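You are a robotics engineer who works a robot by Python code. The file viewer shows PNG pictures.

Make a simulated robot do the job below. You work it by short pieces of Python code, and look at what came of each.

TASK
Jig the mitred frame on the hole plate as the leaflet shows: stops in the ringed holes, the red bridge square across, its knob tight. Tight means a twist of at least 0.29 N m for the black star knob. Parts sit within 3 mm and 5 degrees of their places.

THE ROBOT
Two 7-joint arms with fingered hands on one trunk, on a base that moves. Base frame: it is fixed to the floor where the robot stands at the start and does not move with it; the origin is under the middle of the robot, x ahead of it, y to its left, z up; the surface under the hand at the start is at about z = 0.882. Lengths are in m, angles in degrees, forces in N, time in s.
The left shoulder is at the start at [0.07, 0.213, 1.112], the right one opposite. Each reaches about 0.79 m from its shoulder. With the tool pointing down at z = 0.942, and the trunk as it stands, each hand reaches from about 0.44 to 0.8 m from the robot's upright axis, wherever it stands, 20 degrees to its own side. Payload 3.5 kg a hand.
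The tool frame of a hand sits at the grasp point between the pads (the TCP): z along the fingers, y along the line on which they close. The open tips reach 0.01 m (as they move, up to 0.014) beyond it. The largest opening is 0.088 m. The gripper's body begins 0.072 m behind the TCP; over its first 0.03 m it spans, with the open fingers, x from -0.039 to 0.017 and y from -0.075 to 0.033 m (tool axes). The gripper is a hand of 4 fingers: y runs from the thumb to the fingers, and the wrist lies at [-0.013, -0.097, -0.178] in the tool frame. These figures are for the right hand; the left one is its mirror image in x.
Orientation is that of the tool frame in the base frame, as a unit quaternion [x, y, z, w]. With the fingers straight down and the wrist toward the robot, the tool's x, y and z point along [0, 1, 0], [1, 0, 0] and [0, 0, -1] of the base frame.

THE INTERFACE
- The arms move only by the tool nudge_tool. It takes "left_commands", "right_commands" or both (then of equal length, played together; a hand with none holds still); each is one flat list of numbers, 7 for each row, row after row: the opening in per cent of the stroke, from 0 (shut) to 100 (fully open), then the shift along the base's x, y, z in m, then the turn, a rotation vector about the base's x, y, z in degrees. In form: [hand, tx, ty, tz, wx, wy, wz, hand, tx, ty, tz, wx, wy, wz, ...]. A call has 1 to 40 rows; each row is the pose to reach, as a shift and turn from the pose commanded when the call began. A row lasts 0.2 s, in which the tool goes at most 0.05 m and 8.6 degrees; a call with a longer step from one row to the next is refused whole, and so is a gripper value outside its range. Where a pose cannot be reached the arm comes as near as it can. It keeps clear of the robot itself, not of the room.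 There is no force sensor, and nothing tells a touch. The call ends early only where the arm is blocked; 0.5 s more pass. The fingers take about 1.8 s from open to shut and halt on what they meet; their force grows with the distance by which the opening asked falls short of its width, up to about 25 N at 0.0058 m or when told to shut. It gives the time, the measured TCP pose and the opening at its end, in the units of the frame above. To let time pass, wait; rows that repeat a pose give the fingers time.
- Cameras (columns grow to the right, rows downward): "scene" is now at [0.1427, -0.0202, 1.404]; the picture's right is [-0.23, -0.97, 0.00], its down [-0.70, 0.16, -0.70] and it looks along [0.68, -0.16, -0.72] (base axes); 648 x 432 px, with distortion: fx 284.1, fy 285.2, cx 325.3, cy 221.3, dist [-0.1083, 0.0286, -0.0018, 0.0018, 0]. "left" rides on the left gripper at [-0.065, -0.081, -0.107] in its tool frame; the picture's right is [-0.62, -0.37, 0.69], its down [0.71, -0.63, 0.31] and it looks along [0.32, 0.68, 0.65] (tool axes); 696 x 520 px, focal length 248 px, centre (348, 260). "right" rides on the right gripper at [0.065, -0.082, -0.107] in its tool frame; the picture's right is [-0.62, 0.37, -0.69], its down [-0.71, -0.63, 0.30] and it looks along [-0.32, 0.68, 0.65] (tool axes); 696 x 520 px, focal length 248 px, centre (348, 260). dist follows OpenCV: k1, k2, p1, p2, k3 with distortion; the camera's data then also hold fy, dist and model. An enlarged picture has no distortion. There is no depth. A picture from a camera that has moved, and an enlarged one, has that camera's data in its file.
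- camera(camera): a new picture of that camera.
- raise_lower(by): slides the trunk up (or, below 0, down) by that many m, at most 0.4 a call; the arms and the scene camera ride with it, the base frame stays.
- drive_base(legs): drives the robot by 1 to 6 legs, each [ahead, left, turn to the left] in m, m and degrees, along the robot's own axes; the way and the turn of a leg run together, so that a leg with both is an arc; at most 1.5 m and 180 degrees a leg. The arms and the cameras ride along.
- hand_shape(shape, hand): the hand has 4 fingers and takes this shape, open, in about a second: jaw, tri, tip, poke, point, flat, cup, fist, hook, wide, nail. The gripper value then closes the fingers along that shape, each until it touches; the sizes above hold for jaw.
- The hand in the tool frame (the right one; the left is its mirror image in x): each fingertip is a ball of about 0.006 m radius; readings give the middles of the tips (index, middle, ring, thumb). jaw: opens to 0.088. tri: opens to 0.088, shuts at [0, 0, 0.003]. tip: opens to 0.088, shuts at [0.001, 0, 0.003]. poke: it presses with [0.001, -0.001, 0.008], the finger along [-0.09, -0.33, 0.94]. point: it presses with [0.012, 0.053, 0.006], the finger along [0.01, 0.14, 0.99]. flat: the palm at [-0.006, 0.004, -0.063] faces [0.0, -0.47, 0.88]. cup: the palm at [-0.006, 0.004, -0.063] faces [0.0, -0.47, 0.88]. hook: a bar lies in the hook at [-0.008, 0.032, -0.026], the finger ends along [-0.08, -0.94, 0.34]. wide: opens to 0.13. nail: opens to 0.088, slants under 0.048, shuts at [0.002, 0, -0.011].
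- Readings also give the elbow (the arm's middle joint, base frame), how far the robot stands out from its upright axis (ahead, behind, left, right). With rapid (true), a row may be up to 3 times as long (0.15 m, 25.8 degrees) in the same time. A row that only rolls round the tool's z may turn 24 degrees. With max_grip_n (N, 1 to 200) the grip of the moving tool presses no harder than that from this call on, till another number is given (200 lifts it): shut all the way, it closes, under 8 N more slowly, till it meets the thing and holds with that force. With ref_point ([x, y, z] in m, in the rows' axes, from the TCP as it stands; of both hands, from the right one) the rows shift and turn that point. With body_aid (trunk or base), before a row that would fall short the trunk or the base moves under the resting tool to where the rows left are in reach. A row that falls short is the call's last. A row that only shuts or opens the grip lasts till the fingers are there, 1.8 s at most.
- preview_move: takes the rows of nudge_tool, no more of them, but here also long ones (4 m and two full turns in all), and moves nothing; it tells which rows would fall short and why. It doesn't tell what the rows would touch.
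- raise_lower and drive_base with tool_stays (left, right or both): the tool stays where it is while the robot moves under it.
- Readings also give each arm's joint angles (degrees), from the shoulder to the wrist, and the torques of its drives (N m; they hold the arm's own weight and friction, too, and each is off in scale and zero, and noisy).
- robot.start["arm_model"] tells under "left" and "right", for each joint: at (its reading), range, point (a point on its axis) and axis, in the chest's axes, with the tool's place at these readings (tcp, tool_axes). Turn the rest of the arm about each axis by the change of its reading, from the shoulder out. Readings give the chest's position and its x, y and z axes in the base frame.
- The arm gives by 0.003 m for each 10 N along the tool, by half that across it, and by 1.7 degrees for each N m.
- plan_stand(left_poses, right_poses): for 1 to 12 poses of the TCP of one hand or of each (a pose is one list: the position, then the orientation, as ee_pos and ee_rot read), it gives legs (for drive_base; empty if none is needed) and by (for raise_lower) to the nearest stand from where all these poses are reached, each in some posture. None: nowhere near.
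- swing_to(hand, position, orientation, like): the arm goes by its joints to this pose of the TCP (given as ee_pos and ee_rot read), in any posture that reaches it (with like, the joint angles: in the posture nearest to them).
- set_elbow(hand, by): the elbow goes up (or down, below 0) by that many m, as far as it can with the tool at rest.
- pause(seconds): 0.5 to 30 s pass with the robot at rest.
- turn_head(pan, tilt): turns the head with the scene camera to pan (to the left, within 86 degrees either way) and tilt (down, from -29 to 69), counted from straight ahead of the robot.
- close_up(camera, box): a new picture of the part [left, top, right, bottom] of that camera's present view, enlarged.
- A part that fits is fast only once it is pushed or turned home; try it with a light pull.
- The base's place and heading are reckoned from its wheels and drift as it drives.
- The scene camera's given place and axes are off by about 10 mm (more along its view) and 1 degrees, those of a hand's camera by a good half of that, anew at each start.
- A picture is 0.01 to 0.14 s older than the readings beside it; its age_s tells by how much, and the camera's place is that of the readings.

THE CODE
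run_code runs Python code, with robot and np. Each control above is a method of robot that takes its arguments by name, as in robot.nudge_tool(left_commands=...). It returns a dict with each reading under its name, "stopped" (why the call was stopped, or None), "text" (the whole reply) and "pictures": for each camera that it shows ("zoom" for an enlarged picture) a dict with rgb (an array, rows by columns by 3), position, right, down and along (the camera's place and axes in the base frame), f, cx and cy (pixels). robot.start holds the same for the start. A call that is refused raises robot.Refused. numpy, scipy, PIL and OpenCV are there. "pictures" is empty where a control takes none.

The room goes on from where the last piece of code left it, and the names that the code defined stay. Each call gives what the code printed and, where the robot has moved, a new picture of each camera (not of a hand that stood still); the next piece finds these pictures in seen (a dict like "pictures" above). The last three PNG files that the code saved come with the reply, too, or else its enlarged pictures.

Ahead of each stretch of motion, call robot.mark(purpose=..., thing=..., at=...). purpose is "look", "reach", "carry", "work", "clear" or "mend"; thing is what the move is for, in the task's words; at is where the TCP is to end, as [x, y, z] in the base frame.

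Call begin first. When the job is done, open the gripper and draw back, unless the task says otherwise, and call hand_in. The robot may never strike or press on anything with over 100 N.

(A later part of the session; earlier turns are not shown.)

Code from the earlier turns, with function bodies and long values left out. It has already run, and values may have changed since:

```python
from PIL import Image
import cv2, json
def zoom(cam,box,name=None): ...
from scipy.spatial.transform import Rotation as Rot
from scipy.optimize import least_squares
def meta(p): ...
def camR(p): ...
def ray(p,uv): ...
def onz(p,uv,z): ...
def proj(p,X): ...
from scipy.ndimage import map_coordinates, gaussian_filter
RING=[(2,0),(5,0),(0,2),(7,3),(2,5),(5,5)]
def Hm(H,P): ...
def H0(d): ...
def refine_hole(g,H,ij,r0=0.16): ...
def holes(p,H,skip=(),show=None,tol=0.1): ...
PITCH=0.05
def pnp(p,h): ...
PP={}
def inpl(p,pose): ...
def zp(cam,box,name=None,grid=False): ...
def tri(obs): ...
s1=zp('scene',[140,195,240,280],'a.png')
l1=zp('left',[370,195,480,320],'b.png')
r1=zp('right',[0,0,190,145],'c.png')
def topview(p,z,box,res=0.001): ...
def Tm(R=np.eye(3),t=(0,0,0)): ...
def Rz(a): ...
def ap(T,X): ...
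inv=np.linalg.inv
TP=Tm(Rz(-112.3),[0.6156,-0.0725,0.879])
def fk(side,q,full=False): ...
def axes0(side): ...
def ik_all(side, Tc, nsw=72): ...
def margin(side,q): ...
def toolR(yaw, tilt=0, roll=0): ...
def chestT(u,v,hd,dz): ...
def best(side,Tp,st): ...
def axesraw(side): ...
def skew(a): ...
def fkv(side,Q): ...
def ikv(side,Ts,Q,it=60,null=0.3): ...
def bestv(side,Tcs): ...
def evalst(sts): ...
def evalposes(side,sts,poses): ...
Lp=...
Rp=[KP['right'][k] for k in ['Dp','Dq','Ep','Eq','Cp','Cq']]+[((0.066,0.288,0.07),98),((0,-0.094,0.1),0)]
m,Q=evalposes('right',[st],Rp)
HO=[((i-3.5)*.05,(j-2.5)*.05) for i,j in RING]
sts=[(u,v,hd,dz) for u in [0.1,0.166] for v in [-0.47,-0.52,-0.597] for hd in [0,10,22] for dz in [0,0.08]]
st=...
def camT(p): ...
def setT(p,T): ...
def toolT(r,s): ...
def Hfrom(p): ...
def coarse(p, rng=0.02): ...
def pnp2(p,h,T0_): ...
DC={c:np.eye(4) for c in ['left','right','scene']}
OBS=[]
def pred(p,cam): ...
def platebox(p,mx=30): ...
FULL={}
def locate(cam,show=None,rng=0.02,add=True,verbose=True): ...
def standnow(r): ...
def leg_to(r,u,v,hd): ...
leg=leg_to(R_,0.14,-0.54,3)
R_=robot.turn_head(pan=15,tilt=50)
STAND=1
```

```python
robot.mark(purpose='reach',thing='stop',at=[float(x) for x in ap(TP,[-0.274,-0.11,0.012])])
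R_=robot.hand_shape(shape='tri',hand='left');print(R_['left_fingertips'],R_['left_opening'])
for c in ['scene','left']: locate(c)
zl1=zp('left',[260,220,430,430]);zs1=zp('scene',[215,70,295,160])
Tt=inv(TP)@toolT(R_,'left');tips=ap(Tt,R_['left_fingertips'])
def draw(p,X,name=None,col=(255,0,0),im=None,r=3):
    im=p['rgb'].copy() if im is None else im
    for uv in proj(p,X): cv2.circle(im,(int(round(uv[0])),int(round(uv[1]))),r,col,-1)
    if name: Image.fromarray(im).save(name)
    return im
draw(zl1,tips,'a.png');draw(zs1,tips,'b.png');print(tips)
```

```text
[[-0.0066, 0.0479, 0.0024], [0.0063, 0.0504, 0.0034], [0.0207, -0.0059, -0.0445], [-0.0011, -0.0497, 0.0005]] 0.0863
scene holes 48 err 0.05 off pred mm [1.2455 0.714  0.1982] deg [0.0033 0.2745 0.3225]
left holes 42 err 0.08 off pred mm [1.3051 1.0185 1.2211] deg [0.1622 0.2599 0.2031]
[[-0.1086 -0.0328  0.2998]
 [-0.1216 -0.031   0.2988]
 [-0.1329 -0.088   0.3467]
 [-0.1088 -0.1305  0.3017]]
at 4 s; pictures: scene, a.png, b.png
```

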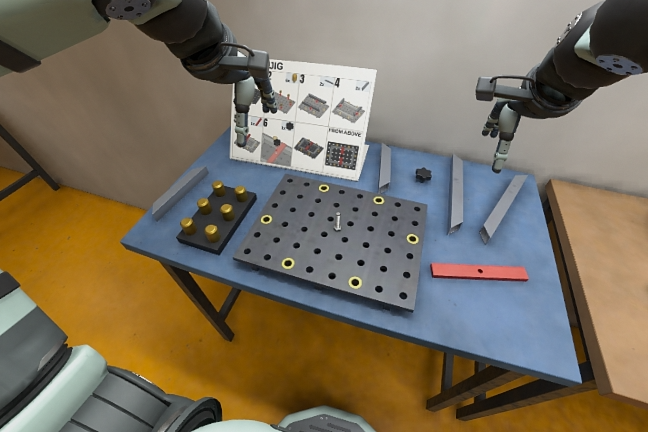

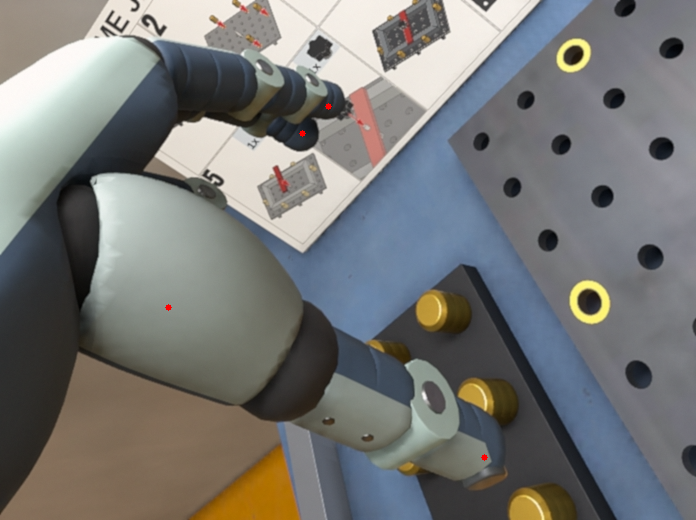

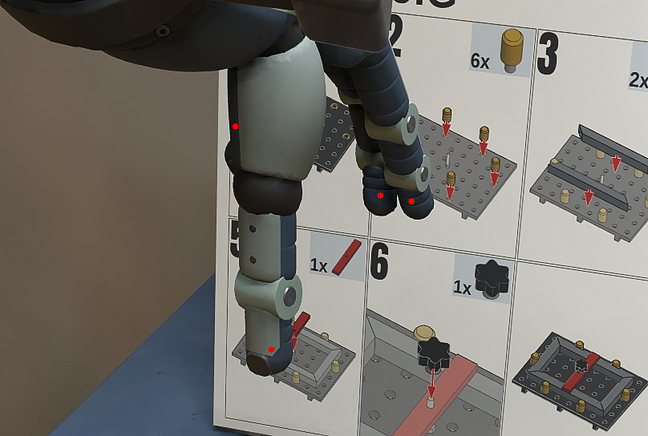

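```python
from scipy.spatial.transform import Slerp
CMD={};GRIP={'left':100.,'right':100.}
def sync(side,r=None):
    r=r or R_;T=toolT(r,side);CMD[side]=T
for s in ['left','right']: sync(s)
for s in CMD:  # both hands still point straight down
    y=CMD[s][:3,1];CMD[s][:3,:3]=Rz(np.degrees(np.arctan2(y[1],y[0]))-90)@toolR(0)
def cmdP(side): return inv(TP)@CMD[side]
def W(p=None,R=None,g=None,v=0.2,r=0.04): return dict(p=p,R=R,g=g,v=v,r=r)
def plan(side,wps,acc=0.45,wmax=38):
    T=cmdP(side);P=[T[:3,3]];Rs=[T[:3,:3]];G=[GRIP[side]];V=[];B=[0]
    for w in wps:
        P.append(P[-1] if w['p'] is None else np.array(w['p'],float))
        R=w['R'];Rs.append(Rs[-1] if R is None else (toolR(R) if np.isscalar(R) else R))
        G.append(G[-1] if w['g'] is None else w['g']);V.append(w['v']);B.append(w['r'])
    P=np.array(P);n=len(P)-1;L=np.linalg.norm(np.diff(P,axis=0),axis=1)
    ts=np.linspace(0,n,400*n+1);k=np.minimum(ts.astype(int),n-1);X=P[k]+(P[k+1]-P[k])*(ts-k)[:,None]
    for i in range(1,n):
        if L[i-1]<1e-5 or L[i]<1e-5 or B[i]<=0: continue
        a=min(B[i]/L[i-1],0.5 if i>1 else 0.95);b=min(B[i]/L[i],0.5 if i<n-1 else 0.95)
        A=P[i]+(P[i-1]-P[i])*a;C=P[i]+(P[i+1]-P[i])*b
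        m=(ts>=i-a)&(ts<=i+b);t=ts[m];s=np.where(t<i,0.5*(t-i+a)/a,0.5+0.5*(t-i)/b)[:,None]
        X[m]=(1-s)**2*A+2*s*(1-s)*P[i]+s*s*C
    sl=Slerp(np.arange(n+1),Rot.from_matrix(np.array(Rs)));RR=sl(ts)
    dp=np.linalg.norm(np.diff(X,axis=0),axis=1);da=np.degrees((RR[1:]*RR[:-1].inv()).magnitude())
    ds=np.maximum(np.maximum(dp,da*0.2/wmax),1e-7);vc=np.array(V)[k[:-1]]
    vc=np.minimum(0.2,vc*ds/np.maximum(dp,1e-9));v=np.r_[0,vc[1:],0]
    for i in range(1,len(v)): v[i]=min(v[i],np.sqrt(v[i-1]**2+2*acc*ds[i-1]))
    for i in range(len(v)-2,-1,-1): v[i]=min(v[i],np.sqrt(v[i+1]**2+2*acc*0.7*ds[i]))
    tt=np.r_[0,np.cumsum(2*ds/(v[1:]+v[:-1]))];N=max(1,int(np.ceil(tt[-1]/0.2)))
    tq=np.interp(np.arange(1,N+1)*tt[-1]/N,tt,ts)
    return [(float(np.interp(t,np.arange(n+1),G)),TP@Tm(sl(min(t,n)).as_matrix(),[np.interp(t,ts,X[:,j]) for j in range(3)])) for t in tq]
def rows(side,tr):
    out=[];C=CMD[side]
    for g,T in tr: out+=[g,*(T[:3,3]-C[:3,3]),*Rot.from_matrix(T[:3,:3]@C[:3,:3].T).as_rotvec(degrees=True)]
    return [float(x) for x in out]
def run(trs,preview=False,quiet=False,**kw):
    global R_
    N=max(len(t) for t in trs.values());trs={s:t+[t[-1]]*(N-len(t)) for s,t in trs.items()}
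    a={s+'_commands':rows(s,t) for s,t in trs.items()}
    if preview: r=robot.preview_move(**a);print(N,'rows:',r['text'][:900]);return r
    R_=robot.nudge_tool(**a,**kw)
    for s,t in trs.items():
        CMD[s]=t[-1][1];GRIP[s]=t[-1][0];d=inv(TP)@toolT(R_,s);c=cmdP(s)
        if not quiet: print(s,N,'rows t=%.1f'%R_['time'],'cmd',c[:3,3],'err mm',((d[:3,3]-c[:3,3])*1000).round(1),'deg',Rot.from_matrix(d[:3,:3]@c[:3,:3].T).as_rotvec(degrees=True).round(2),'open',R_[s+'_opening'],'q',R_[s+'_joint angles'])
    if R_['stopped']: print('STOPPED',R_['stopped'],R_['text'][:600])
    return R_
def go(side,wps,preview=False,**kw): return run({side:plan(side,wps)},preview,**kw)
def grip(side,g,**kw): return run({side:[(g,CMD[side])]},**kw)
def mark(purpose,thing,p): robot.mark(purpose=purpose,thing=thing,at=[float(x) for x in ap(TP,p)])
print(cmdP('left'))
wp=[W((-0.274,-0.11,0.13),-28,60),W((-0.274,-0.11,0.06),-30,58)]
r=go('left',wp,preview=True)
```

```text
[[-0.9986 -0.0538  0.     -0.1126]
 [-0.0538  0.9986  0.     -0.081 ]
 [ 0.      0.     -1.      0.3022]
 [ 0.      0.      0.      1.    ]]
11 rows: every row is in reach
left fingertips at the last pose, as now bent (base frame): [[0.64, 0.18, 0.938], [0.652, 0.188, 0.937], [0.629, 0.241, 0.984], [0.585, 0.263, 0.939]]
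at 4 s; pictures: scene
```

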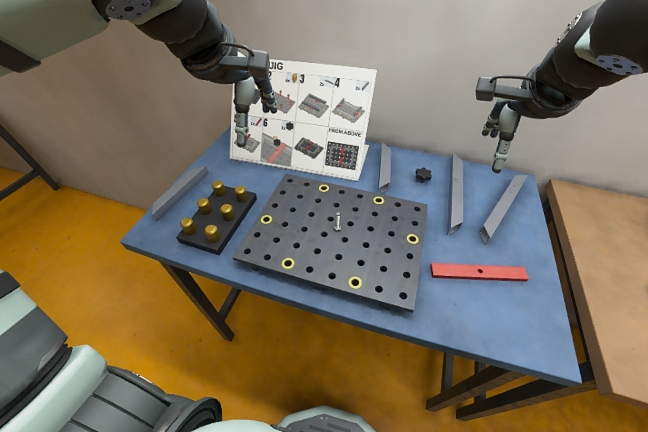

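```python
mark('reach','stop',(-0.274,-0.11,0.010))
go('left',wp)
for c in ['scene','left','right']: locate(c)
```

```text
left 11 rows t=7.2 cmd [-0.274 -0.11   0.06 ] err mm [0.2 0.5 1.9] deg [-0.02 -0.32 -0.14] open 0.0503 q [149.9, 83.4, 38.8, 104.8, 59.6, -15.3, -97.5]
scene holes 48 err 0.05 off pred mm [1.2883 0.6625 0.3271] deg [0.0119 0.2711 0.325 ]
left holes 27 err 0.07 off pred mm [-3.7376 -1.2698  0.7639] deg [0.1958 0.1353 0.2487]
right holes 22 err 0.09 off pred mm [ 3.8061 -0.654   2.0036] deg [-0.3168 -0.0038  0.2193]
at 7 s; pictures: scene, left, 052_zoom.png, 054_zoom.png, 056_zoom.png
```

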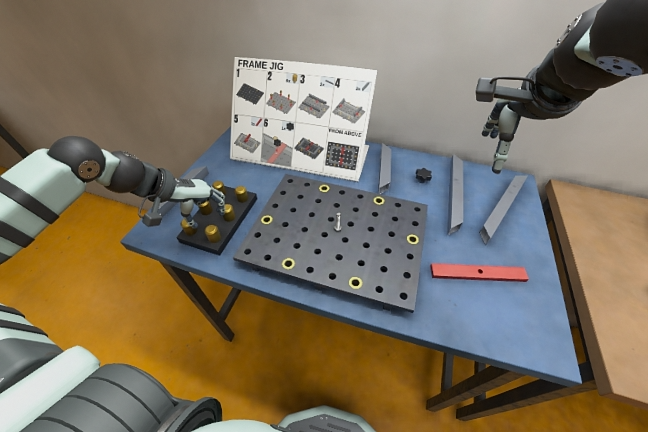

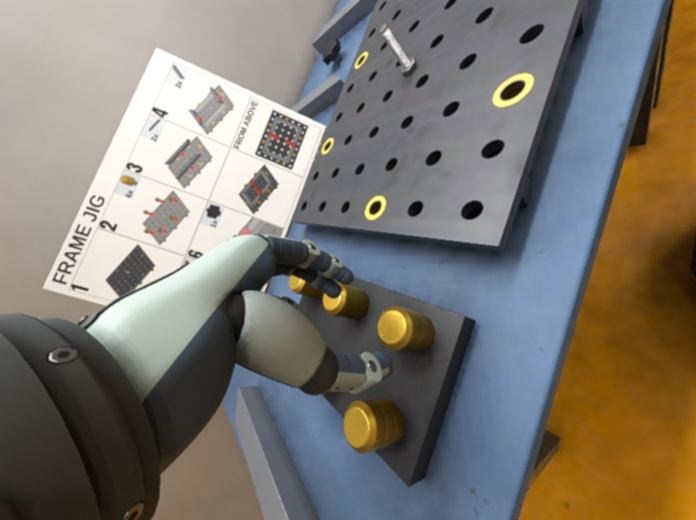

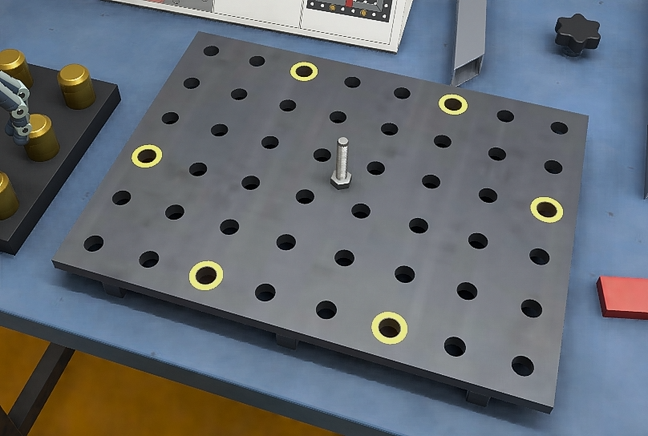

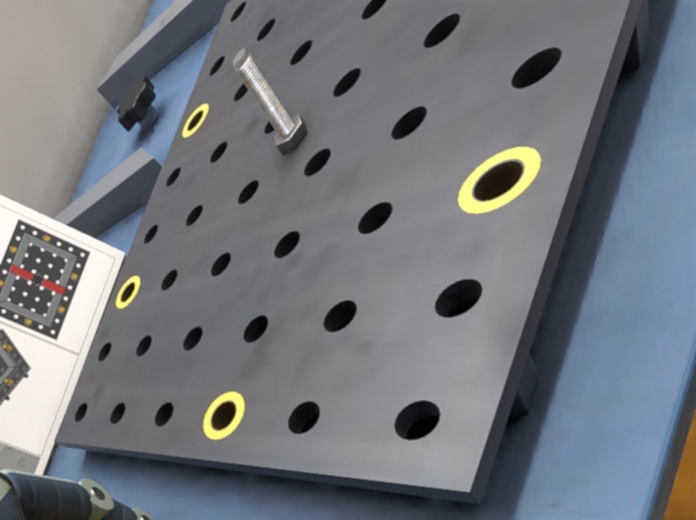

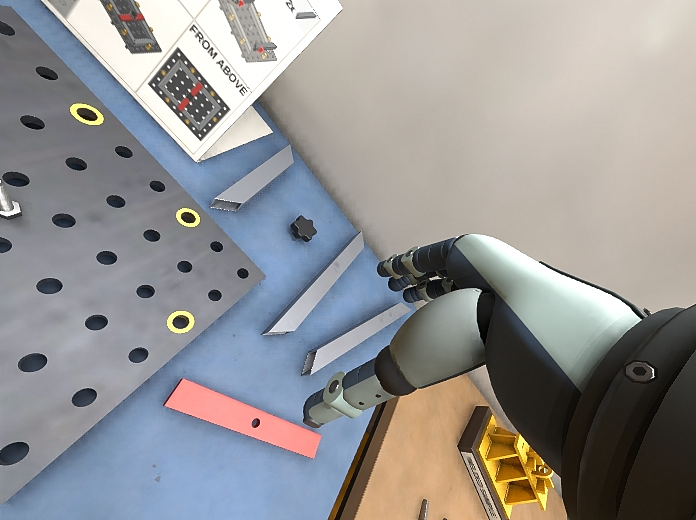

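```python
def X6(x): return Tm(Rot.from_rotvec(x[:3]*np.pi/180).as_matrix(),x[3:]*1e-3)
TPn=TP.copy();SC=1.0
def calib(verbose=True):
    global TPs,SC
    ns=max(o[0] for o in OBS)+1
    def un(x):
        D={c:X6(x[6*i:6*i+6]) for i,c in enumerate(['left','right','scene'])}
        Ts=[TPn@X6(np.array([x[20],x[21],x[22+3*k],x[23+3*k],x[24+3*k],x[19]])) for k in range(ns)]
        return D,1+x[18]/100,Ts
    def f(x):
        D,s,Ts=un(x);r=[]
        for st,c,Tr,Tq,n in OBS:
            A=inv(Ts[st])@Tr@D[c];w=min(1,n/20)
            r+=[*(w*(A[:3,3]-s*Tq[:3,3])/0.0008),*(w*Rot.from_matrix(A[:3,:3]@Tq[:3,:3].T).as_rotvec(degrees=True)/0.15)]
        r+=[*(x[:18]/np.array(([.4]*3+[4]*3)*2+[.7]*3+[8]*3)),x[18]/2,x[19]/10,x[20]/0.1,x[21]/0.1]
        for k in range(1,ns): r+=[*((x[22+3*k:25+3*k]-x[19+3*k:22+3*k])/[0.5,5,5])]
        return np.array(r)
    s=least_squares(f,np.zeros(22+3*ns),loss='soft_l1',f_scale=1.5);D,SC,TPs=un(s.x);DC.update(D)
    sd=np.sqrt(np.diag(inv(s.jac.T@s.jac)))
    if verbose:
        for i,c in enumerate(D): print(c,s.x[6*i:6*i+6].round(2),'+-',sd[6*i:6*i+6].round(2))
        print('scale%,z,tilt,stands',s.x[18:].round(2),'+-',sd[18:].round(2),'rms',np.sqrt(np.mean(s.fun[:6*len(OBS)]**2)).round(2))
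calib()
zl1=zp('left',[290,230,450,420]);zs1=zp('scene',[165,175,250,255])
XC={'left':Tm(Rot.from_matrix(np.array([[-0.621,-0.368,0.692],[0.7135,-0.631,0.3045],[0.3245,0.6827,0.6547]]).T).as_matrix(),[-0.065,-0.0815,-0.1072])}
M_=np.diag([-1,1,1.]);XC['right']=Tm(M_@XC['left'][:3,:3]@np.diag([1,-1,1.])@np.diag([-1,-1,1.]),M_@XC['left'][:3,3])
print(XC['right'],inv(toolT(R_,'right'))@camT(FULL['right']))
def toolvis(side): return camT(PP[side])@inv(XC[side]@DC[side])
Tt=toolvis('left');print(Tt);tips=ap(Tt,R_['left_fingertips']);print(R_['left_fingertips'])
draw(zl1,np.r_[tips,[[-0.274,-0.11,0.0255]]],'a.png');draw(zs1,np.r_[tips,[[-0.274,-0.11,0.0255]]],'b.png');
```

```text
left [ 0.29  0.07  0.18  5.71 -5.93 -2.74] +- [0.15 0.13 0.16 2.65 1.57 2.36]
right [-0.46 -0.21 -0.51 -3.49  2.06 -4.39] +- [0.17 0.12 0.16 2.44 1.92 2.59]
scene [ 0.82 -0.19 -0.1  -4.36  7.45 -7.44] +- [0.11 0.16 0.17 1.84 2.58 2.88]
scale%,z,tilt,stands [-0.54 -2.02 -0.   -0.02 -0.15  6.4  -3.95  0.23  2.77 -5.1 ] +- [0.32 3.55 0.08 0.08 0.21 1.79 1.69 0.19 1.49 1.55] rms 0.47
[[-0.621  -0.7134 -0.3246  0.065 ]
 [ 0.3682 -0.6311  0.6828 -0.0815]
 [-0.6919  0.3045  0.6546 -0.1072]
 [ 0.      0.      0.      1.    ]] [[-0.6199 -0.7143 -0.3248  0.0665]
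 [ 0.3672 -0.6298  0.6845 -0.081 ]
 [-0.6935  0.305   0.6527 -0.1058]
 [ 0.      0.      0.      1.    ]]
[[-0.862   0.5069  0.0031 -0.2766]
 [ 0.5069  0.862   0.0029 -0.1041]
 [-0.0012  0.0041 -1.      0.0646]
 [ 0.      0.      0.      1.    ]]
[[-0.0061, 0.0308, 0.0024], [0.0069, 0.0307, 0.0025], [0.0219, -0.0062, -0.0466], [0.0002, -0.0326, 0.0029]]
at 7 s; pictures: a.png, b.png
```

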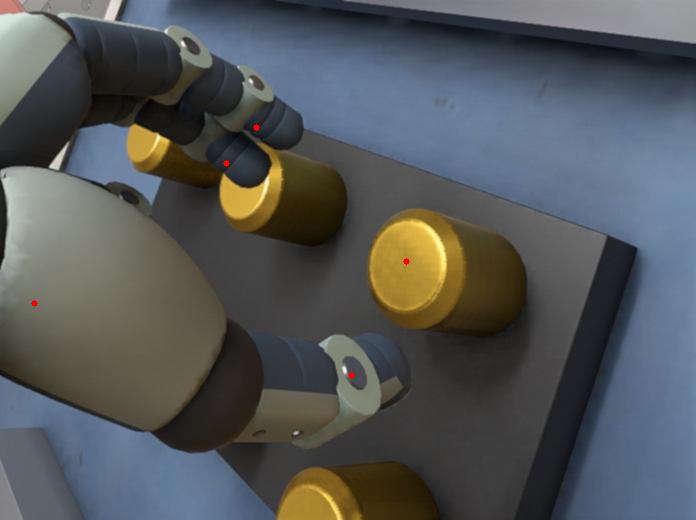

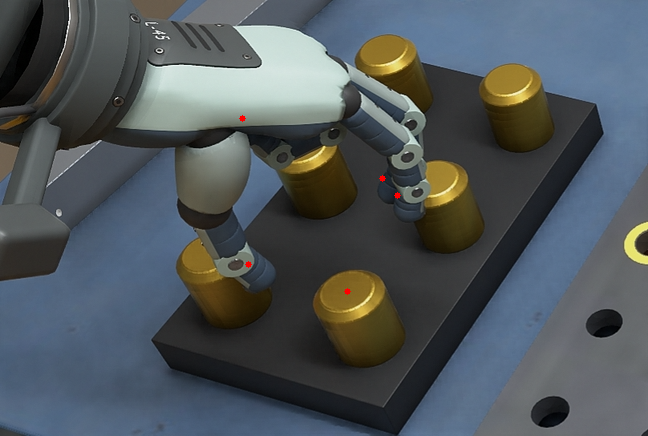

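```python
zl1=zp('left',[315,262,405,392],'a.png');zs1=zp('scene',[180,190,234,232],'b.png')
print(zl1['f'],zs1['f'])
```

```text
991.3 2872.5
at 7 s; pictures: a.png, b.png
```

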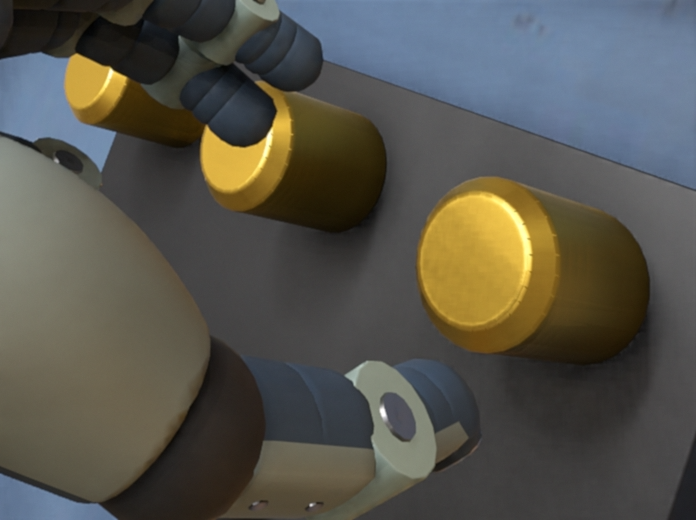

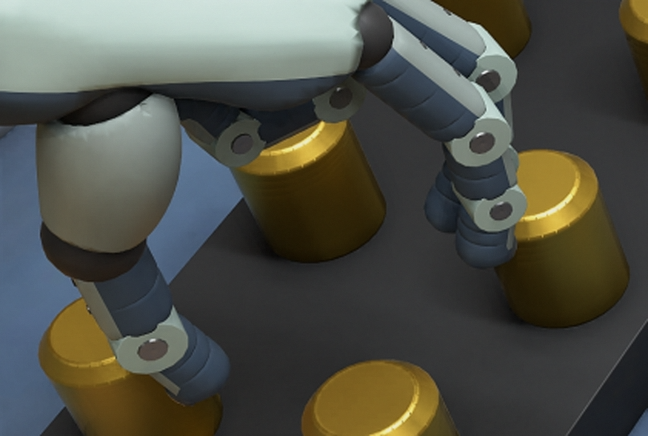

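```python
tp=[tri([(zl1,(291,60)),(zs1,(485,240))]),tri([(zl1,(243,114)),(zs1,(453,207))]),tri([(zl1,(432,407)),(zs1,(197,370))])]
ft=np.array(R_['left_fingertips'])[[0,1,3]]
Tt=toolvis('left')
for (X,e),f in zip(tp,ft): print(X,round(e,4),'tcp from tip',X-Tt[:3,:3]@f,'dist',np.linalg.norm(X-PP['left']['position']))
print('stop top',tri([(zl1,(475,258)),(zs1,(364,397))]))
```

```text
[-0.2538 -0.0794  0.0533] 0.0002 tcp from tip [-0.2747 -0.1028  0.0556] dist 0.17763252494663578
[-0.266  -0.0728  0.0536] 0.0 tcp from tip [-0.2756 -0.1027  0.056 ] dist 0.18273994362261395
[-0.2913 -0.132   0.0544] 0.0002 tcp from tip [-0.2746 -0.104   0.0574] dist 0.14631171996257078
stop top (array([-0.2746, -0.1104,  0.026 ]), np.float64(0.0005381265462891103))
at 7 s; pictures: none, as the robot has not moved
```

```python
TIPOBS=[]  # (side, tip in camera frame, tip in tool frame)
for (X,e),f in zip(tp,ft): TIPOBS.append(('left',ap(inv(camT(PP['left'])),X),f))
def calib(verbose=True,sprior=1.0):
    global TPs,SC,TP
    ns=max(o[0] for o in OBS)+1
    def un(x):
        D={c:X6(x[6*i:6*i+6]) for i,c in enumerate(['left','right','scene'])}
        Ts=[TPn@X6(np.array([x[20],x[21],x[22+3*k],x[23+3*k],x[24+3*k],x[19]])) for k in range(ns)]
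        return D,1+x[18]/100,Ts
    def f(x):
        D,s,Ts=un(x);r=[]
        for st,c,Tr,Tq,n in OBS:
            A=inv(Ts[st])@Tr@D[c];w=min(1,n/20)
            r+=[*(w*(A[:3,3]-s*Tq[:3,3])/0.0008),*(w*Rot.from_matrix(A[:3,:3]@Tq[:3,:3].T).as_rotvec(degrees=True)/0.15)]
        for c,Xc,ft_ in TIPOBS: r+=[*((ap(XC[c]@D[c],Xc*s)-ft_)/[0.0007,0.0007,0.003])]
        r+=[*(x[:18]/np.array(([.4]*3+[4]*3)*2+[.7]*3+[8]*3)),x[18]/sprior,(x[19]-3)/2,x[20]/0.1,x[21]/0.1]
        for k in range(1,ns): r+=[*((x[22+3*k:25+3*k]-x[19+3*k:22+3*k])/[0.7,8,8])]
        return np.array(r)
    s=least_squares(f,np.zeros(22+3*ns),loss='soft_l1',f_scale=1.5);D,SC,TPs=un(s.x);DC.update(D);TP=TPs[STAND]
    sd=np.sqrt(np.diag(inv(s.jac.T@s.jac)))
    if verbose:
        for i,c in enumerate(D): print(c,s.x[6*i:6*i+6].round(2),'+-',sd[6*i:6*i+6].round(2))
        print('scale%,z,tilt,stands',s.x[18:].round(2),'+-',sd[18:].round(2),'rms',np.sqrt(np.mean(s.fun[:6*len(OBS)]**2)).round(2))
calib()
print(toolvis('left'),cmdP('left'),inv(TP)@toolT(R_,'left'))
# stop size from its silhouette
def cylpts(c,r,zs_,n=36):
    a=np.linspace(0,2*np.pi,n,endpoint=False);return np.vstack([np.c_[c[0]+r*np.cos(a),c[1]+r*np.sin(a),np.full(n,z)] for z in zs_])
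im=draw(zl1,np.r_[cylpts((-0.2744,-0.1101),0.015,[-0.0115,0.0228],60),cylpts((-0.2744,-0.1101),0.012,[0.0258],60)],'a.png',r=1)
zs2=zp('scene',[190,212,236,250]);im=draw(zs2,np.r_[cylpts((-0.2744,-0.1101),0.015,[-0.0115,0.0228],60),cylpts((-0.2744,-0.1101),0.012,[0.0258],60)],'b.png',r=1)
```

```text
left [ 0.33  0.06  0.25  1.39 -6.07 -6.83] +- [0.15 0.12 0.16 1.03 0.7  1.1 ]
right [-0.49 -0.2  -0.44 -0.88  0.33 -9.17] +- [0.17 0.12 0.16 1.46 1.16 1.38]
scene [  0.84  -0.16  -0.03  -5.98   4.57 -12.23] +- [0.11 0.16 0.17 1.49 1.28 1.9 ]
scale%,z,tilt,stands [-0.53  3.56  0.01  0.01 -0.22  5.66 -5.34  0.16  1.56 -6.1 ] +- [0.27 1.42 0.08 0.08 0.21 1.32 1.19 0.19 0.9  0.96] rms 0.48
[[-0.8626  0.5059  0.0035 -0.275 ]
 [ 0.5059  0.8626  0.0024 -0.1038]
 [-0.0018  0.0039 -1.      0.0589]
 [ 0.      0.      0.      1.    ]] [[-0.8646  0.5024  0.0002 -0.2759]
 [ 0.5024  0.8646 -0.0002 -0.1031]
 [-0.0003 -0.     -1.      0.0564]
 [ 0.      0.      0.      1.    ]] [[-0.8633  0.5046  0.0059 -0.2757]
 [ 0.5046  0.8634 -0.0006 -0.1026]
 [-0.0054  0.0025 -1.      0.0583]
 [ 0.      0.      0.      1.    ]]
at 7 s; pictures: a.png, b.png
```

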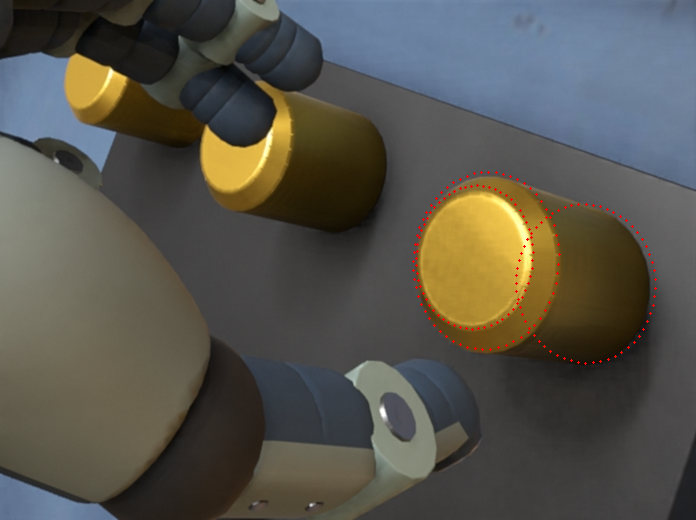

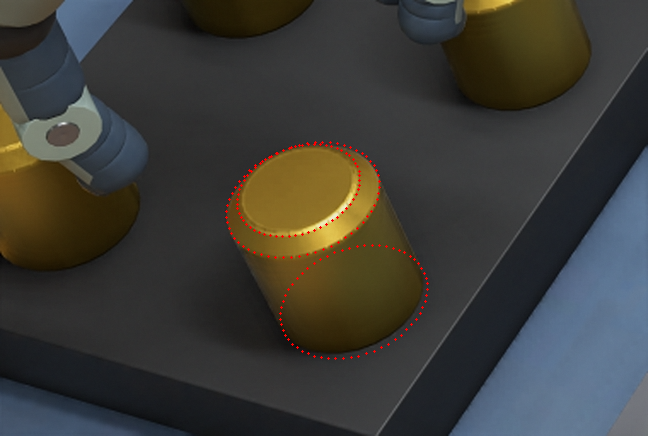

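```python
mark('reach','stop',(-0.2752,-0.1099,0.010))
go('left',[W((-0.2752,-0.1099,0.036),v=0.1,r=0.012),W((-0.2752,-0.1099,0.010),v=0.07)])
grip('left',0,max_grip_n=20)
print(R_['left_fingertips'])
for c in ['scene','left']: locate(c)
print(toolvis('left'))
zl1=zp('left',[300,270,420,400],'a.png');zs1=zp('scene',[180,200,240,250],'b.png')
```

```text
left 5 rows t=8.5 cmd [-0.2752 -0.1099  0.01  ] err mm [ 0.9 -0.1  1.2] deg [-0.02 -0.32 -0.14] open 0.0503 q [146.2, 86.8, 35.4, 106.7, 54.1, -11.3, -100.0]
left 1 rows t=10.4 cmd [-0.2752 -0.1099  0.01  ] err mm [ 1.  -0.2  1.3] deg [-0.02 -0.32 -0.14] open 0.0232 q [146.2, 86.9, 35.4, 106.7, 54.2, -11.3, -100.0]
[[-0.0084, 0.0156, 0.002], [0.0076, 0.0165, 0.0036], [0.0211, -0.0062, -0.0507], [-0.0001, -0.0184, 0.0023]]
scene holes 48 err 0.04 off pred mm [ 0.2365 -2.2483  2.7979] deg [0.0113 0.0122 0.0023]
left holes 22 err 0.07 off pred mm [ 0.2873 -1.1435  2.3979] deg [ 0.018 -0.033 -0.026]
[[-0.8627  0.5057  0.0038 -0.2736]
 [ 0.5057  0.8627  0.002  -0.1116]
 [-0.0022  0.0037 -1.      0.0137]
 [ 0.      0.      0.      1.    ]]
at 10 s; pictures: scene, left, a.png, b.png
```

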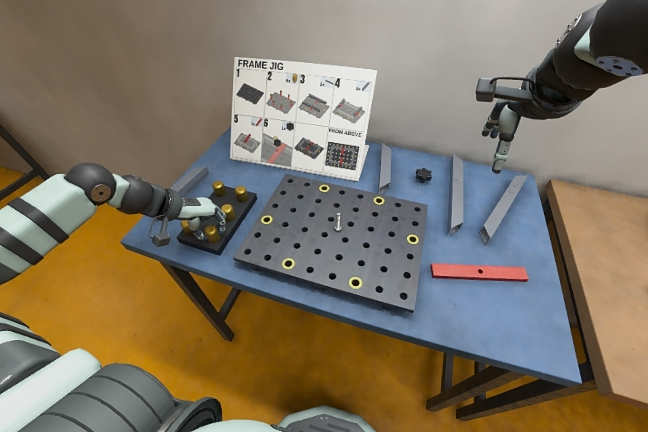

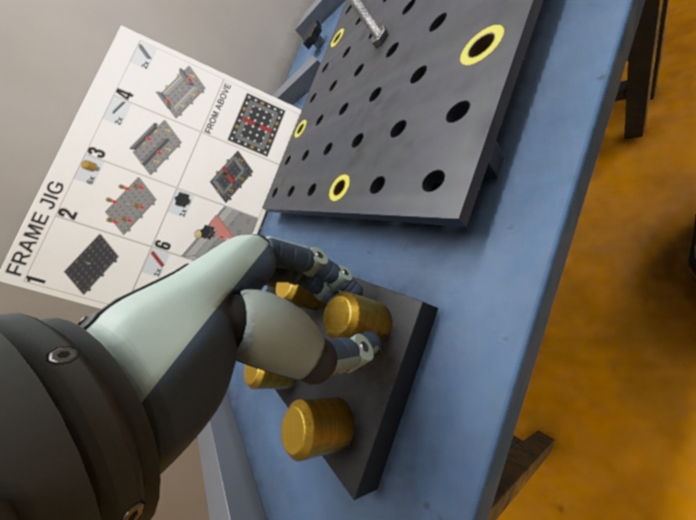

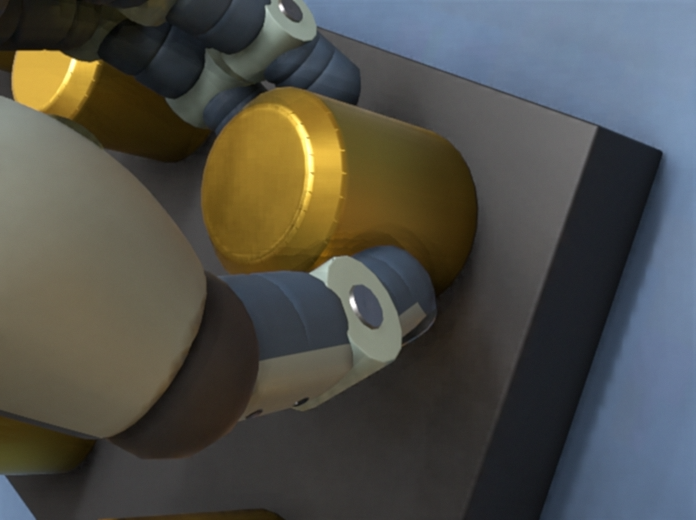

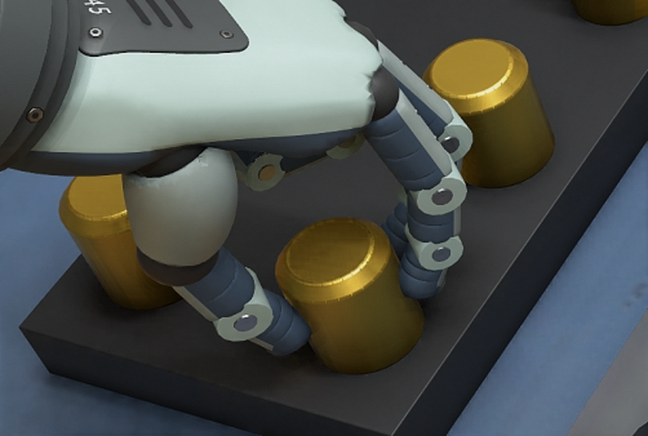

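```python
calib(sprior=0.05)
c0=cmdP('left')[:3,3];h=HO[4];print(h,c0,toolvis('left')[:3,3])
mark('carry','stop',(*h,0.024))
wp=[W(c0+[0,0,0.036],v=0.07,r=0),W(c0+[0,0,0.08],r=0.04),W((*h,0.095),r=0.04),W((*h,0.054),v=0.12)]
go('left',wp)
for c in ['scene','left','right']: locate(c)
print(toolvis('left'),R_['left_fingertips'])
def zat(cam,X,half,name=None):
    f=inpl(FULL[cam],PP[cam]);uv=proj(f,X)[0];d=ap(inv(camT(f)),X)[2];s=half*f['f']/d;hh,ww=f['rgb'].shape[:2]
    sx=s*ww/hh
    return zp(cam,[int(max(0,uv[0]-sx)),int(max(0,uv[1]-s)),int(min(ww,uv[0]+sx)),int(min(hh,uv[1]+s))],name)
zl1=zat('left',[*h,0.03],0.05,'a.png');zs1=zat('scene',[*h,0.03],0.06,'b.png');zr1=zat('right',[*h,0.03],0.06,'c.png')
```

```text
left [ 0.34  0.05  0.27  1.02 -6.34 -7.89] +- [0.14 0.12 0.15 0.99 0.69 0.93]
right [-0.5  -0.2  -0.41  0.61  1.03 -9.39] +- [0.17 0.12 0.15 1.19 1.09 1.39]
scene [  0.85  -0.16  -0.    -5.42   4.83 -14.76] +- [0.1  0.15 0.16 1.47 1.25 1.27]
scale%,z,tilt,stands [-0.01  2.61  0.01  0.04 -0.27  6.53 -4.34  0.15  1.98 -5.58] +- [0.05 1.31 0.08 0.07 0.21 1.17 1.1  0.18 0.76 0.94] rms 0.5
(-0.07500000000000001, 0.125) [-0.2756 -0.1105  0.0108] [-0.2737 -0.1111  0.0126]
left 15 rows t=14.1 cmd [-0.075  0.125  0.054] err mm [ 2.5 -1.4  0.9] deg [-0.02 -0.32 -0.14] open 0.0 q [113.2, 25.7, 50.5, 64.0, 31.8, -23.0, -68.1]
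scene holes 48 err 0.06 off pred mm [-0.1354 -0.2978 -0.0677] deg [ 0.0207  0.0008 -0.0021]
left holes 18 err 0.10 off pred mm [ 1.3156 -0.431  -0.7741] deg [-0.154   0.1015  0.0525]
right holes 22 err 0.09 off pred mm [0.6318 0.4504 0.4838] deg [ 0.0707 -0.026   0.0546]
[[-0.8629  0.5054  0.0026 -0.0705]
 [ 0.5054  0.8629 -0.0012  0.1226]
 [-0.0028  0.0002 -1.      0.0547]
 [ 0.      0.      0.      1.    ]] [[-0.0057, 0.0009, 0.0012], [0.007, -0.0062, -0.002], [0.0208, -0.0055, -0.0533], [-0.0002, 0.0095, -0.0028]]
at 14 s; pictures: scene, left, a.png, b.png, c.png
```

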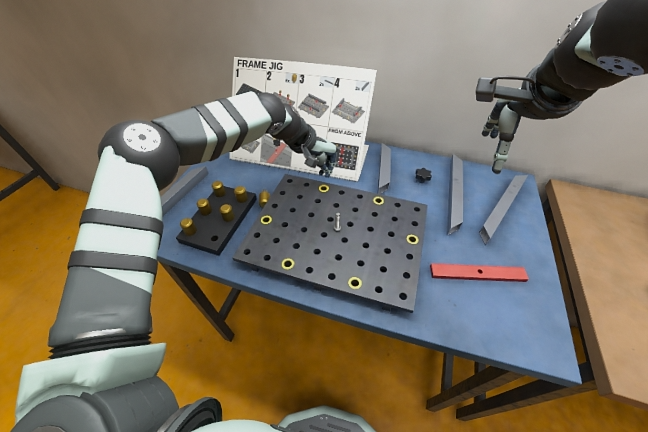

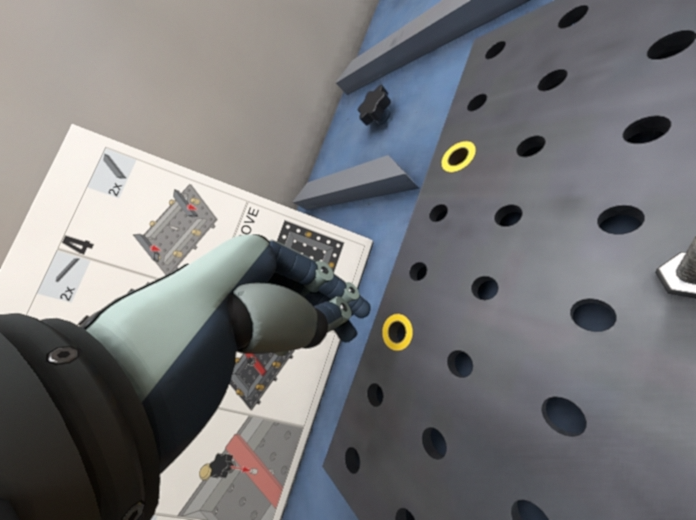

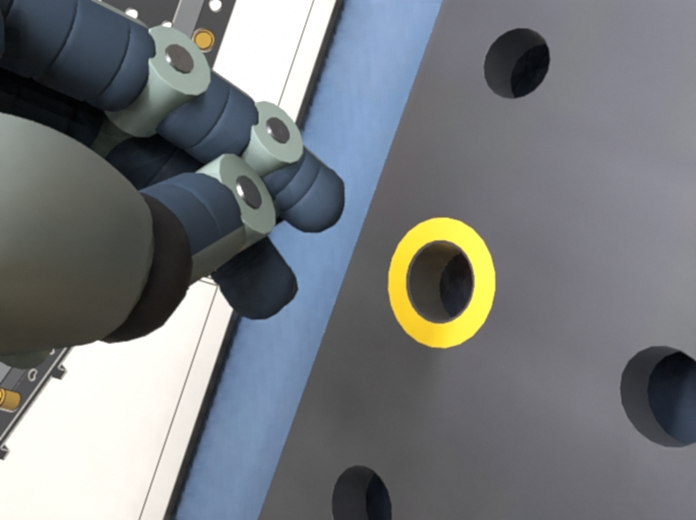

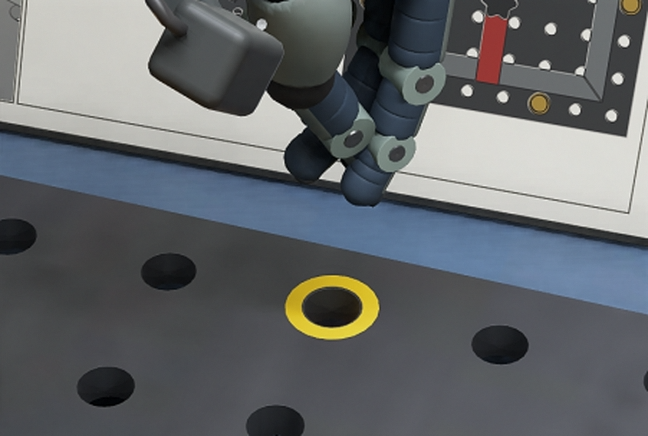

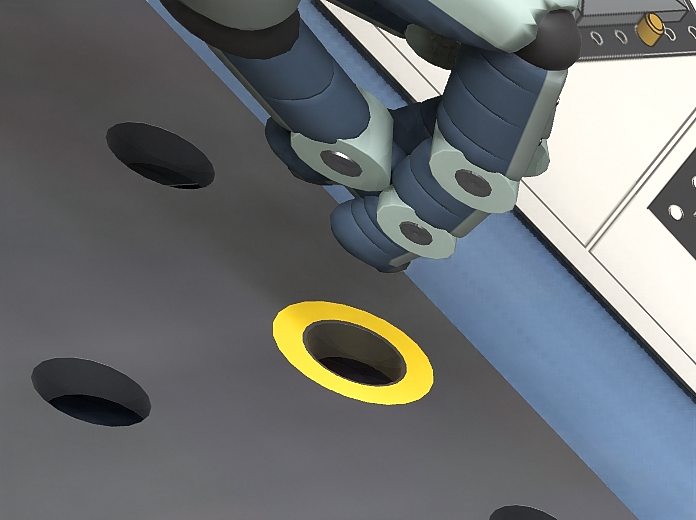

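```python
zs1=zp('scene',[235,175,295,225],'a.png');zs2=zp('scene',[170,170,300,265],'b.png')
print(R_['text'])
print(onz(inpl(FULL['scene'],PP['scene']),[(264,197)],0))
print(proj(inpl(FULL['right'],PP['right']),[[-0.22,0.04,0]]),proj(inpl(FULL['left'],PP['left']),[[-0.22,0.04,0]]))
```

```text
time: 14.1
left_ee_pos: [0.7515, -0.0517, 0.9366]
left_ee_rot: [0.947, 0.322, -0.002, 0.002]
left_opening: 0.0
left_shape: tri
left_fingertips: [[-0.0057, 0.0009, 0.0012], [0.007, -0.0062, -0.002], [0.0208, -0.0055, -0.0533], [-0.0002, 0.0095, -0.0028]]
left_joint angles: [113.2, 25.7, 50.5, 64.0, 31.8, -23.0, -68.1]
left_joint torques: [18.58, -0.53, 5.24, -3.28, -0.81, 0.15, -0.12]
left_elbow: [0.4807, 0.1944, 1.2014]
right_ee_pos: [0.5382, -0.303, 1.1537]
right_ee_rot: [0.815, 0.579, 0.0, -0.001]
right_opening: 0.0877
right_shape: jaw
right_fingertips: [[0.0054, 0.0487, 0.0019], [-0.0092, 0.0504, 0.003], [-0.0222, 0.0501, -0.0002], [-0.0002, -0.0494, 0.0012]]
right_joint angles: [153.3, 17.1, 47.4, 88.4, 56.3, -25.8, -20.5]
right_joint torques: [10.91, 0.17, 4.17, -5.39, -0.23, 0.43, -0.19]
right_elbow: [0.1726, -0.3328, 1.3632]
left joints allow a turn about the tool's z of: [40.0, -80.0]
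trunk travel left (down, up): [-0.675, 0.165]
robot x, y, heading: [0.0601, 0.0036, -19.1]
stands out: [0.715, 0.265, 0.398, 0.354]
chest position: [0.0647, 0.0014, 1.1126]
chest axes: [[0.9441, -0.3297, -0.0037], [0.3297, 0.9441, -0.0003], [0.0036, -0.0009, 1.0]]
head pan, tilt: [15.0, 50.0]
[[-0.215   0.0451  0.    ]]
[[-187.6445  -34.0841]] [[434.7034 694.9352]]
at 14 s; pictures: a.png, b.png
```

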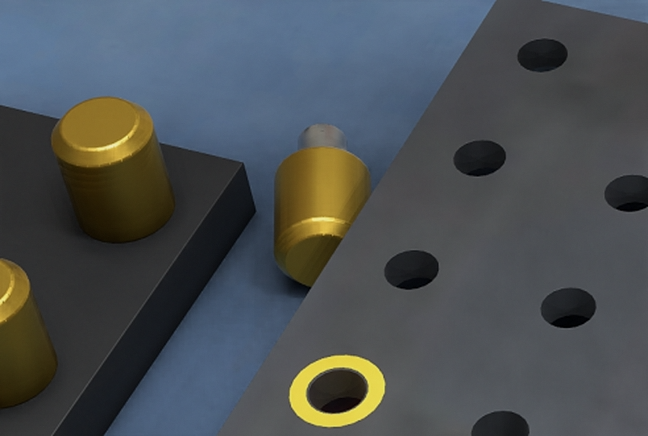

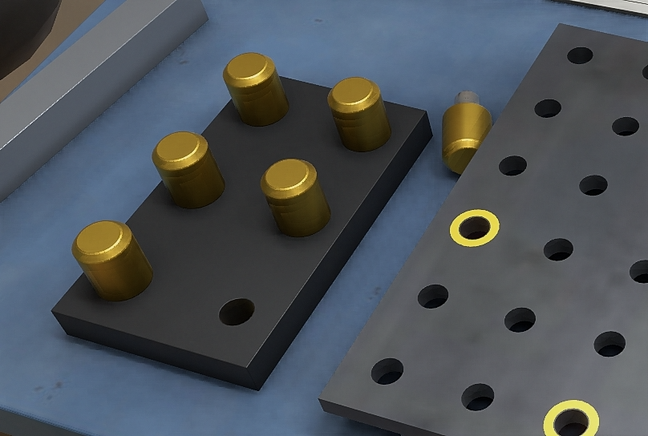

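```python
def goldness(rgb):
    x=rgb.astype(np.float32);x=cv2.GaussianBlur(x,(0,0),0.8)
    return (0.5*(x[...,0]+x[...,1])-x[...,2])/(0.5*(x[...,0]+x[...,1])+12)
SD=dict(R=0.0148,H=0.036,c=0.0033,cb=0.001)
def stopT(x): return Tm(Rot.from_rotvec([x[3],x[4],0]).as_matrix(),x[:3])   # origin: middle of the body's underside
def stop_sil(p,T,sd=None,n=72):
    sd=sd or SD;a=np.linspace(0,2*np.pi,n,endpoint=False)
    prof=[(sd['R']-sd['cb'],0),(sd['R'],sd['cb']),(sd['R'],sd['H']-sd['c']),(sd['R']-sd['c'],sd['H'])]
    X=np.vstack([np.c_[r*np.cos(a),r*np.sin(a),np.full(n,z)] for r,z in prof]);uv=proj(p,ap(T,X))
    from scipy.spatial import ConvexHull
    return ConvexHull(uv),uv
def sil_edges(p,hull,uv,srch):
    V=uv[hull.vertices];V=np.r_[V,V[:1]];s=np.r_[0,np.cumsum(np.linalg.norm(np.diff(V,axis=0),axis=1))]
    t=np.linspace(0,s[-1],120,endpoint=False);P=np.c_[np.interp(t,s,V[:,0]),np.interp(t,s,V[:,1])]
    N=hull.equations[(P@hull.equations[:,:2].T+hull.equations[:,2]).argmax(1),:2]
    if 'gold' not in p: p['gold']=goldness(p['rgb'])
    G=p['gold'];d=np.arange(-srch,srch+.01,0.5);Q=P[:,None]+N[:,None]*d[None,:,None]
    v=map_coordinates(G,[Q[...,1].ravel(),Q[...,0].ravel()],order=1,cval=np.nan).reshape(len(P),-1)
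    out=[]
    for i in range(len(P)):
        if np.isnan(v[i]).any(): continue
        g=-gaussian_filter(v[i],2,order=1,mode='nearest');k=g.argmax()
        if 2<k<len(d)-3 and g[k]>0.02 and v[i,:k].max()>0.35 and v[i,k:].min()<0.25: out.append(Q[i,k])
    return np.array(out).reshape(-1,2)
def fit_stop(ps,T0_,fitdim=False,tiltsd=0.2,show=None,srchs=(0.005,0.002,0.001),zsd=0.01):
    x=np.zeros(5);dim=np.array([SD[k] for k in SD])
    def mk(x): return T0_@stopT(x[:5])
    def sdv(x): return dict(zip(SD,dim+x[5:9])) if fitdim else SD
    if fitdim: x=np.zeros(9)
    for sr in srchs:
        E=[];sc=[]
        for p in ps:
            s=p['f']/ap(inv(camT(p)),mk(x)[:3,3])[2];sc.append(s)
            E.append(sil_edges(p,*stop_sil(p,mk(x),sdv(x)),max(4,sr*s)))
        def f(x):
            r=[]
            for p,e,s in zip(ps,E,sc):
                if len(e)==0: continue
                q=stop_sil(p,mk(x),sdv(x))[0].equations;r.append((e@q[:,:2].T+q[:,2]).max(1)/s/0.0002)
            r.append(x[3:5]/tiltsd);r.append(x[2:3]/zsd)
            if fitdim: r.append(x[5:]/0.002)
            return np.concatenate(r)
        so=least_squares(f,x,loss='cauchy',f_scale=max(1,sr/0.001),x_scale=[1e-3]*3+[0.05]*2+[1e-3]*(len(x)-5),diff_step=None);x=so.x
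    T=mk(x)
    if show:
        ims=[]
        for p,e in zip(ps,E):
            im=p['rgb'].copy();h,uv=stop_sil(p,T,sdv(x));cv2.polylines(im,[np.round(uv[h.vertices]).astype(np.int32)],True,(255,0,0),1)
            for q in e: cv2.circle(im,(int(round(q[0])),int(round(q[1]))),1,(0,255,0),-1)
            ims.append(cv2.resize(im,(int(im.shape[1]*520/im.shape[0]),520)))
        Image.fromarray(np.hstack(ims)).save(show)
    return T,sdv(x),[len(e) for e in E],np.median(abs(so.fun))*0.2
RK={'a0':(-0.274,-0.11),'a1':(-0.274,-0.04),'a2':(-0.274,0.03),'b0':(-0.344,-0.11),'b1':(-0.344,-0.04),'b2':(-0.344,0.03)}
for k,c in RK.items():
    ps=[s1,l1]+([r1] if k[1]!='0' else [])
    T,sd,n,e=fit_stop(ps,Tm(t=[*c,-0.011]),fitdim=True,show='a.png' if k=='a1' else None,srchs=(0.002,0.001))
    print(k,T[:3,3],T[:3,2],{a:round(b,4) for a,b in sd.items()},n,round(e,3))
```

```text
a0 [-0.2747 -0.1101 -0.0098] [ 0.0352 -0.0374  0.9987] {'R': np.float64(0.0147), 'H': np.float64(0.0365), 'c': np.float64(0.0028), 'cb': np.float64(0.0006)} [120, 120] 0.066
a1 [-0.2749 -0.0398 -0.0102] [-0.0002 -0.0001  1.    ] {'R': np.float64(0.0148), 'H': np.float64(0.0419), 'c': np.float64(0.0097), 'cb': np.float64(-0.0)} [120, 120, 120] 0.145
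a2 [-0.2748  0.0302 -0.0101] [-0.0077 -0.0043  1.    ] {'R': np.float64(0.0146), 'H': np.float64(0.0379), 'c': np.float64(0.0058), 'cb': np.float64(-0.0001)} [120, 120, 119] 0.066
b0 [-0.3443 -0.1104 -0.0089] [ 0.0284 -0.0133  0.9995] {'R': np.float64(0.0147), 'H': np.float64(0.0417), 'c': np.float64(0.0095), 'cb': np.float64(-0.0001)} [120, 120] 0.11
b1 [-0.3449 -0.0398 -0.0103] [0.0018 0.0052 1.    ] {'R': np.float64(0.0147), 'H': np.float64(0.0385), 'c': np.float64(0.0062), 'cb': np.float64(-0.0)} [120, 120, 117] 0.182
b2 [-0.3446  0.03   -0.01  ] [-0.0057  0.0044  1.    ] {'R': np.float64(0.0145), 'H': np.float64(0.038), 'c': np.float64(0.0056), 'cb': np.float64(-0.0002)} [120, 120, 113] 0.168
at 14 s; pictures: none, as the robot has not moved
```

```python
SD=dict(R=0.0147,H=0.036,c=0.003,cb=0.0003)
RK={'a0':(-0.2748,-0.11),'a1':(-0.2748,-0.04),'a2':(-0.2748,0.03),'b0':(-0.3447,-0.11),'b1':(-0.3447,-0.04),'b2':(-0.3447,0.03)}
calib(False,0.05)
c=np.array(RK['a1'])+[-0.0015,0.0005]
mark('reach','stop',(*c,0.0125))
go('left',[W((-0.15,0.06,0.085),g=45,r=0.06),W((*c,0.085),g=58,r=0.04),W((*c,0.04),v=0.12,r=0),W((*c,0.0125),v=0.07)])
locate('left');locate('scene');print(toolvis('left')[:3,3])
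zl1=zat('left',[*c,0.01],0.035,'a.png')
```

```text
left 13 rows t=17.2 cmd [-0.2763 -0.0395  0.0125] err mm [ 0.1 -2.1  1.1] deg [-0.02 -0.32 -0.14] open 0.0506 q [132.7, 69.0, 35.6, 92.9, 37.4, -19.4, -93.4]
left holes 19 err 0.06 off pred mm [-0.8019 -0.7692  1.0492] deg [-0.0583 -0.0272 -0.0091]
scene holes 48 err 0.06 off pred mm [-0.2728 -0.0638 -0.0237] deg [ 0.0053  0.0034 -0.0082]
[-0.2746 -0.0415  0.0142]
at 17 s; pictures: scene, left, a.png
```

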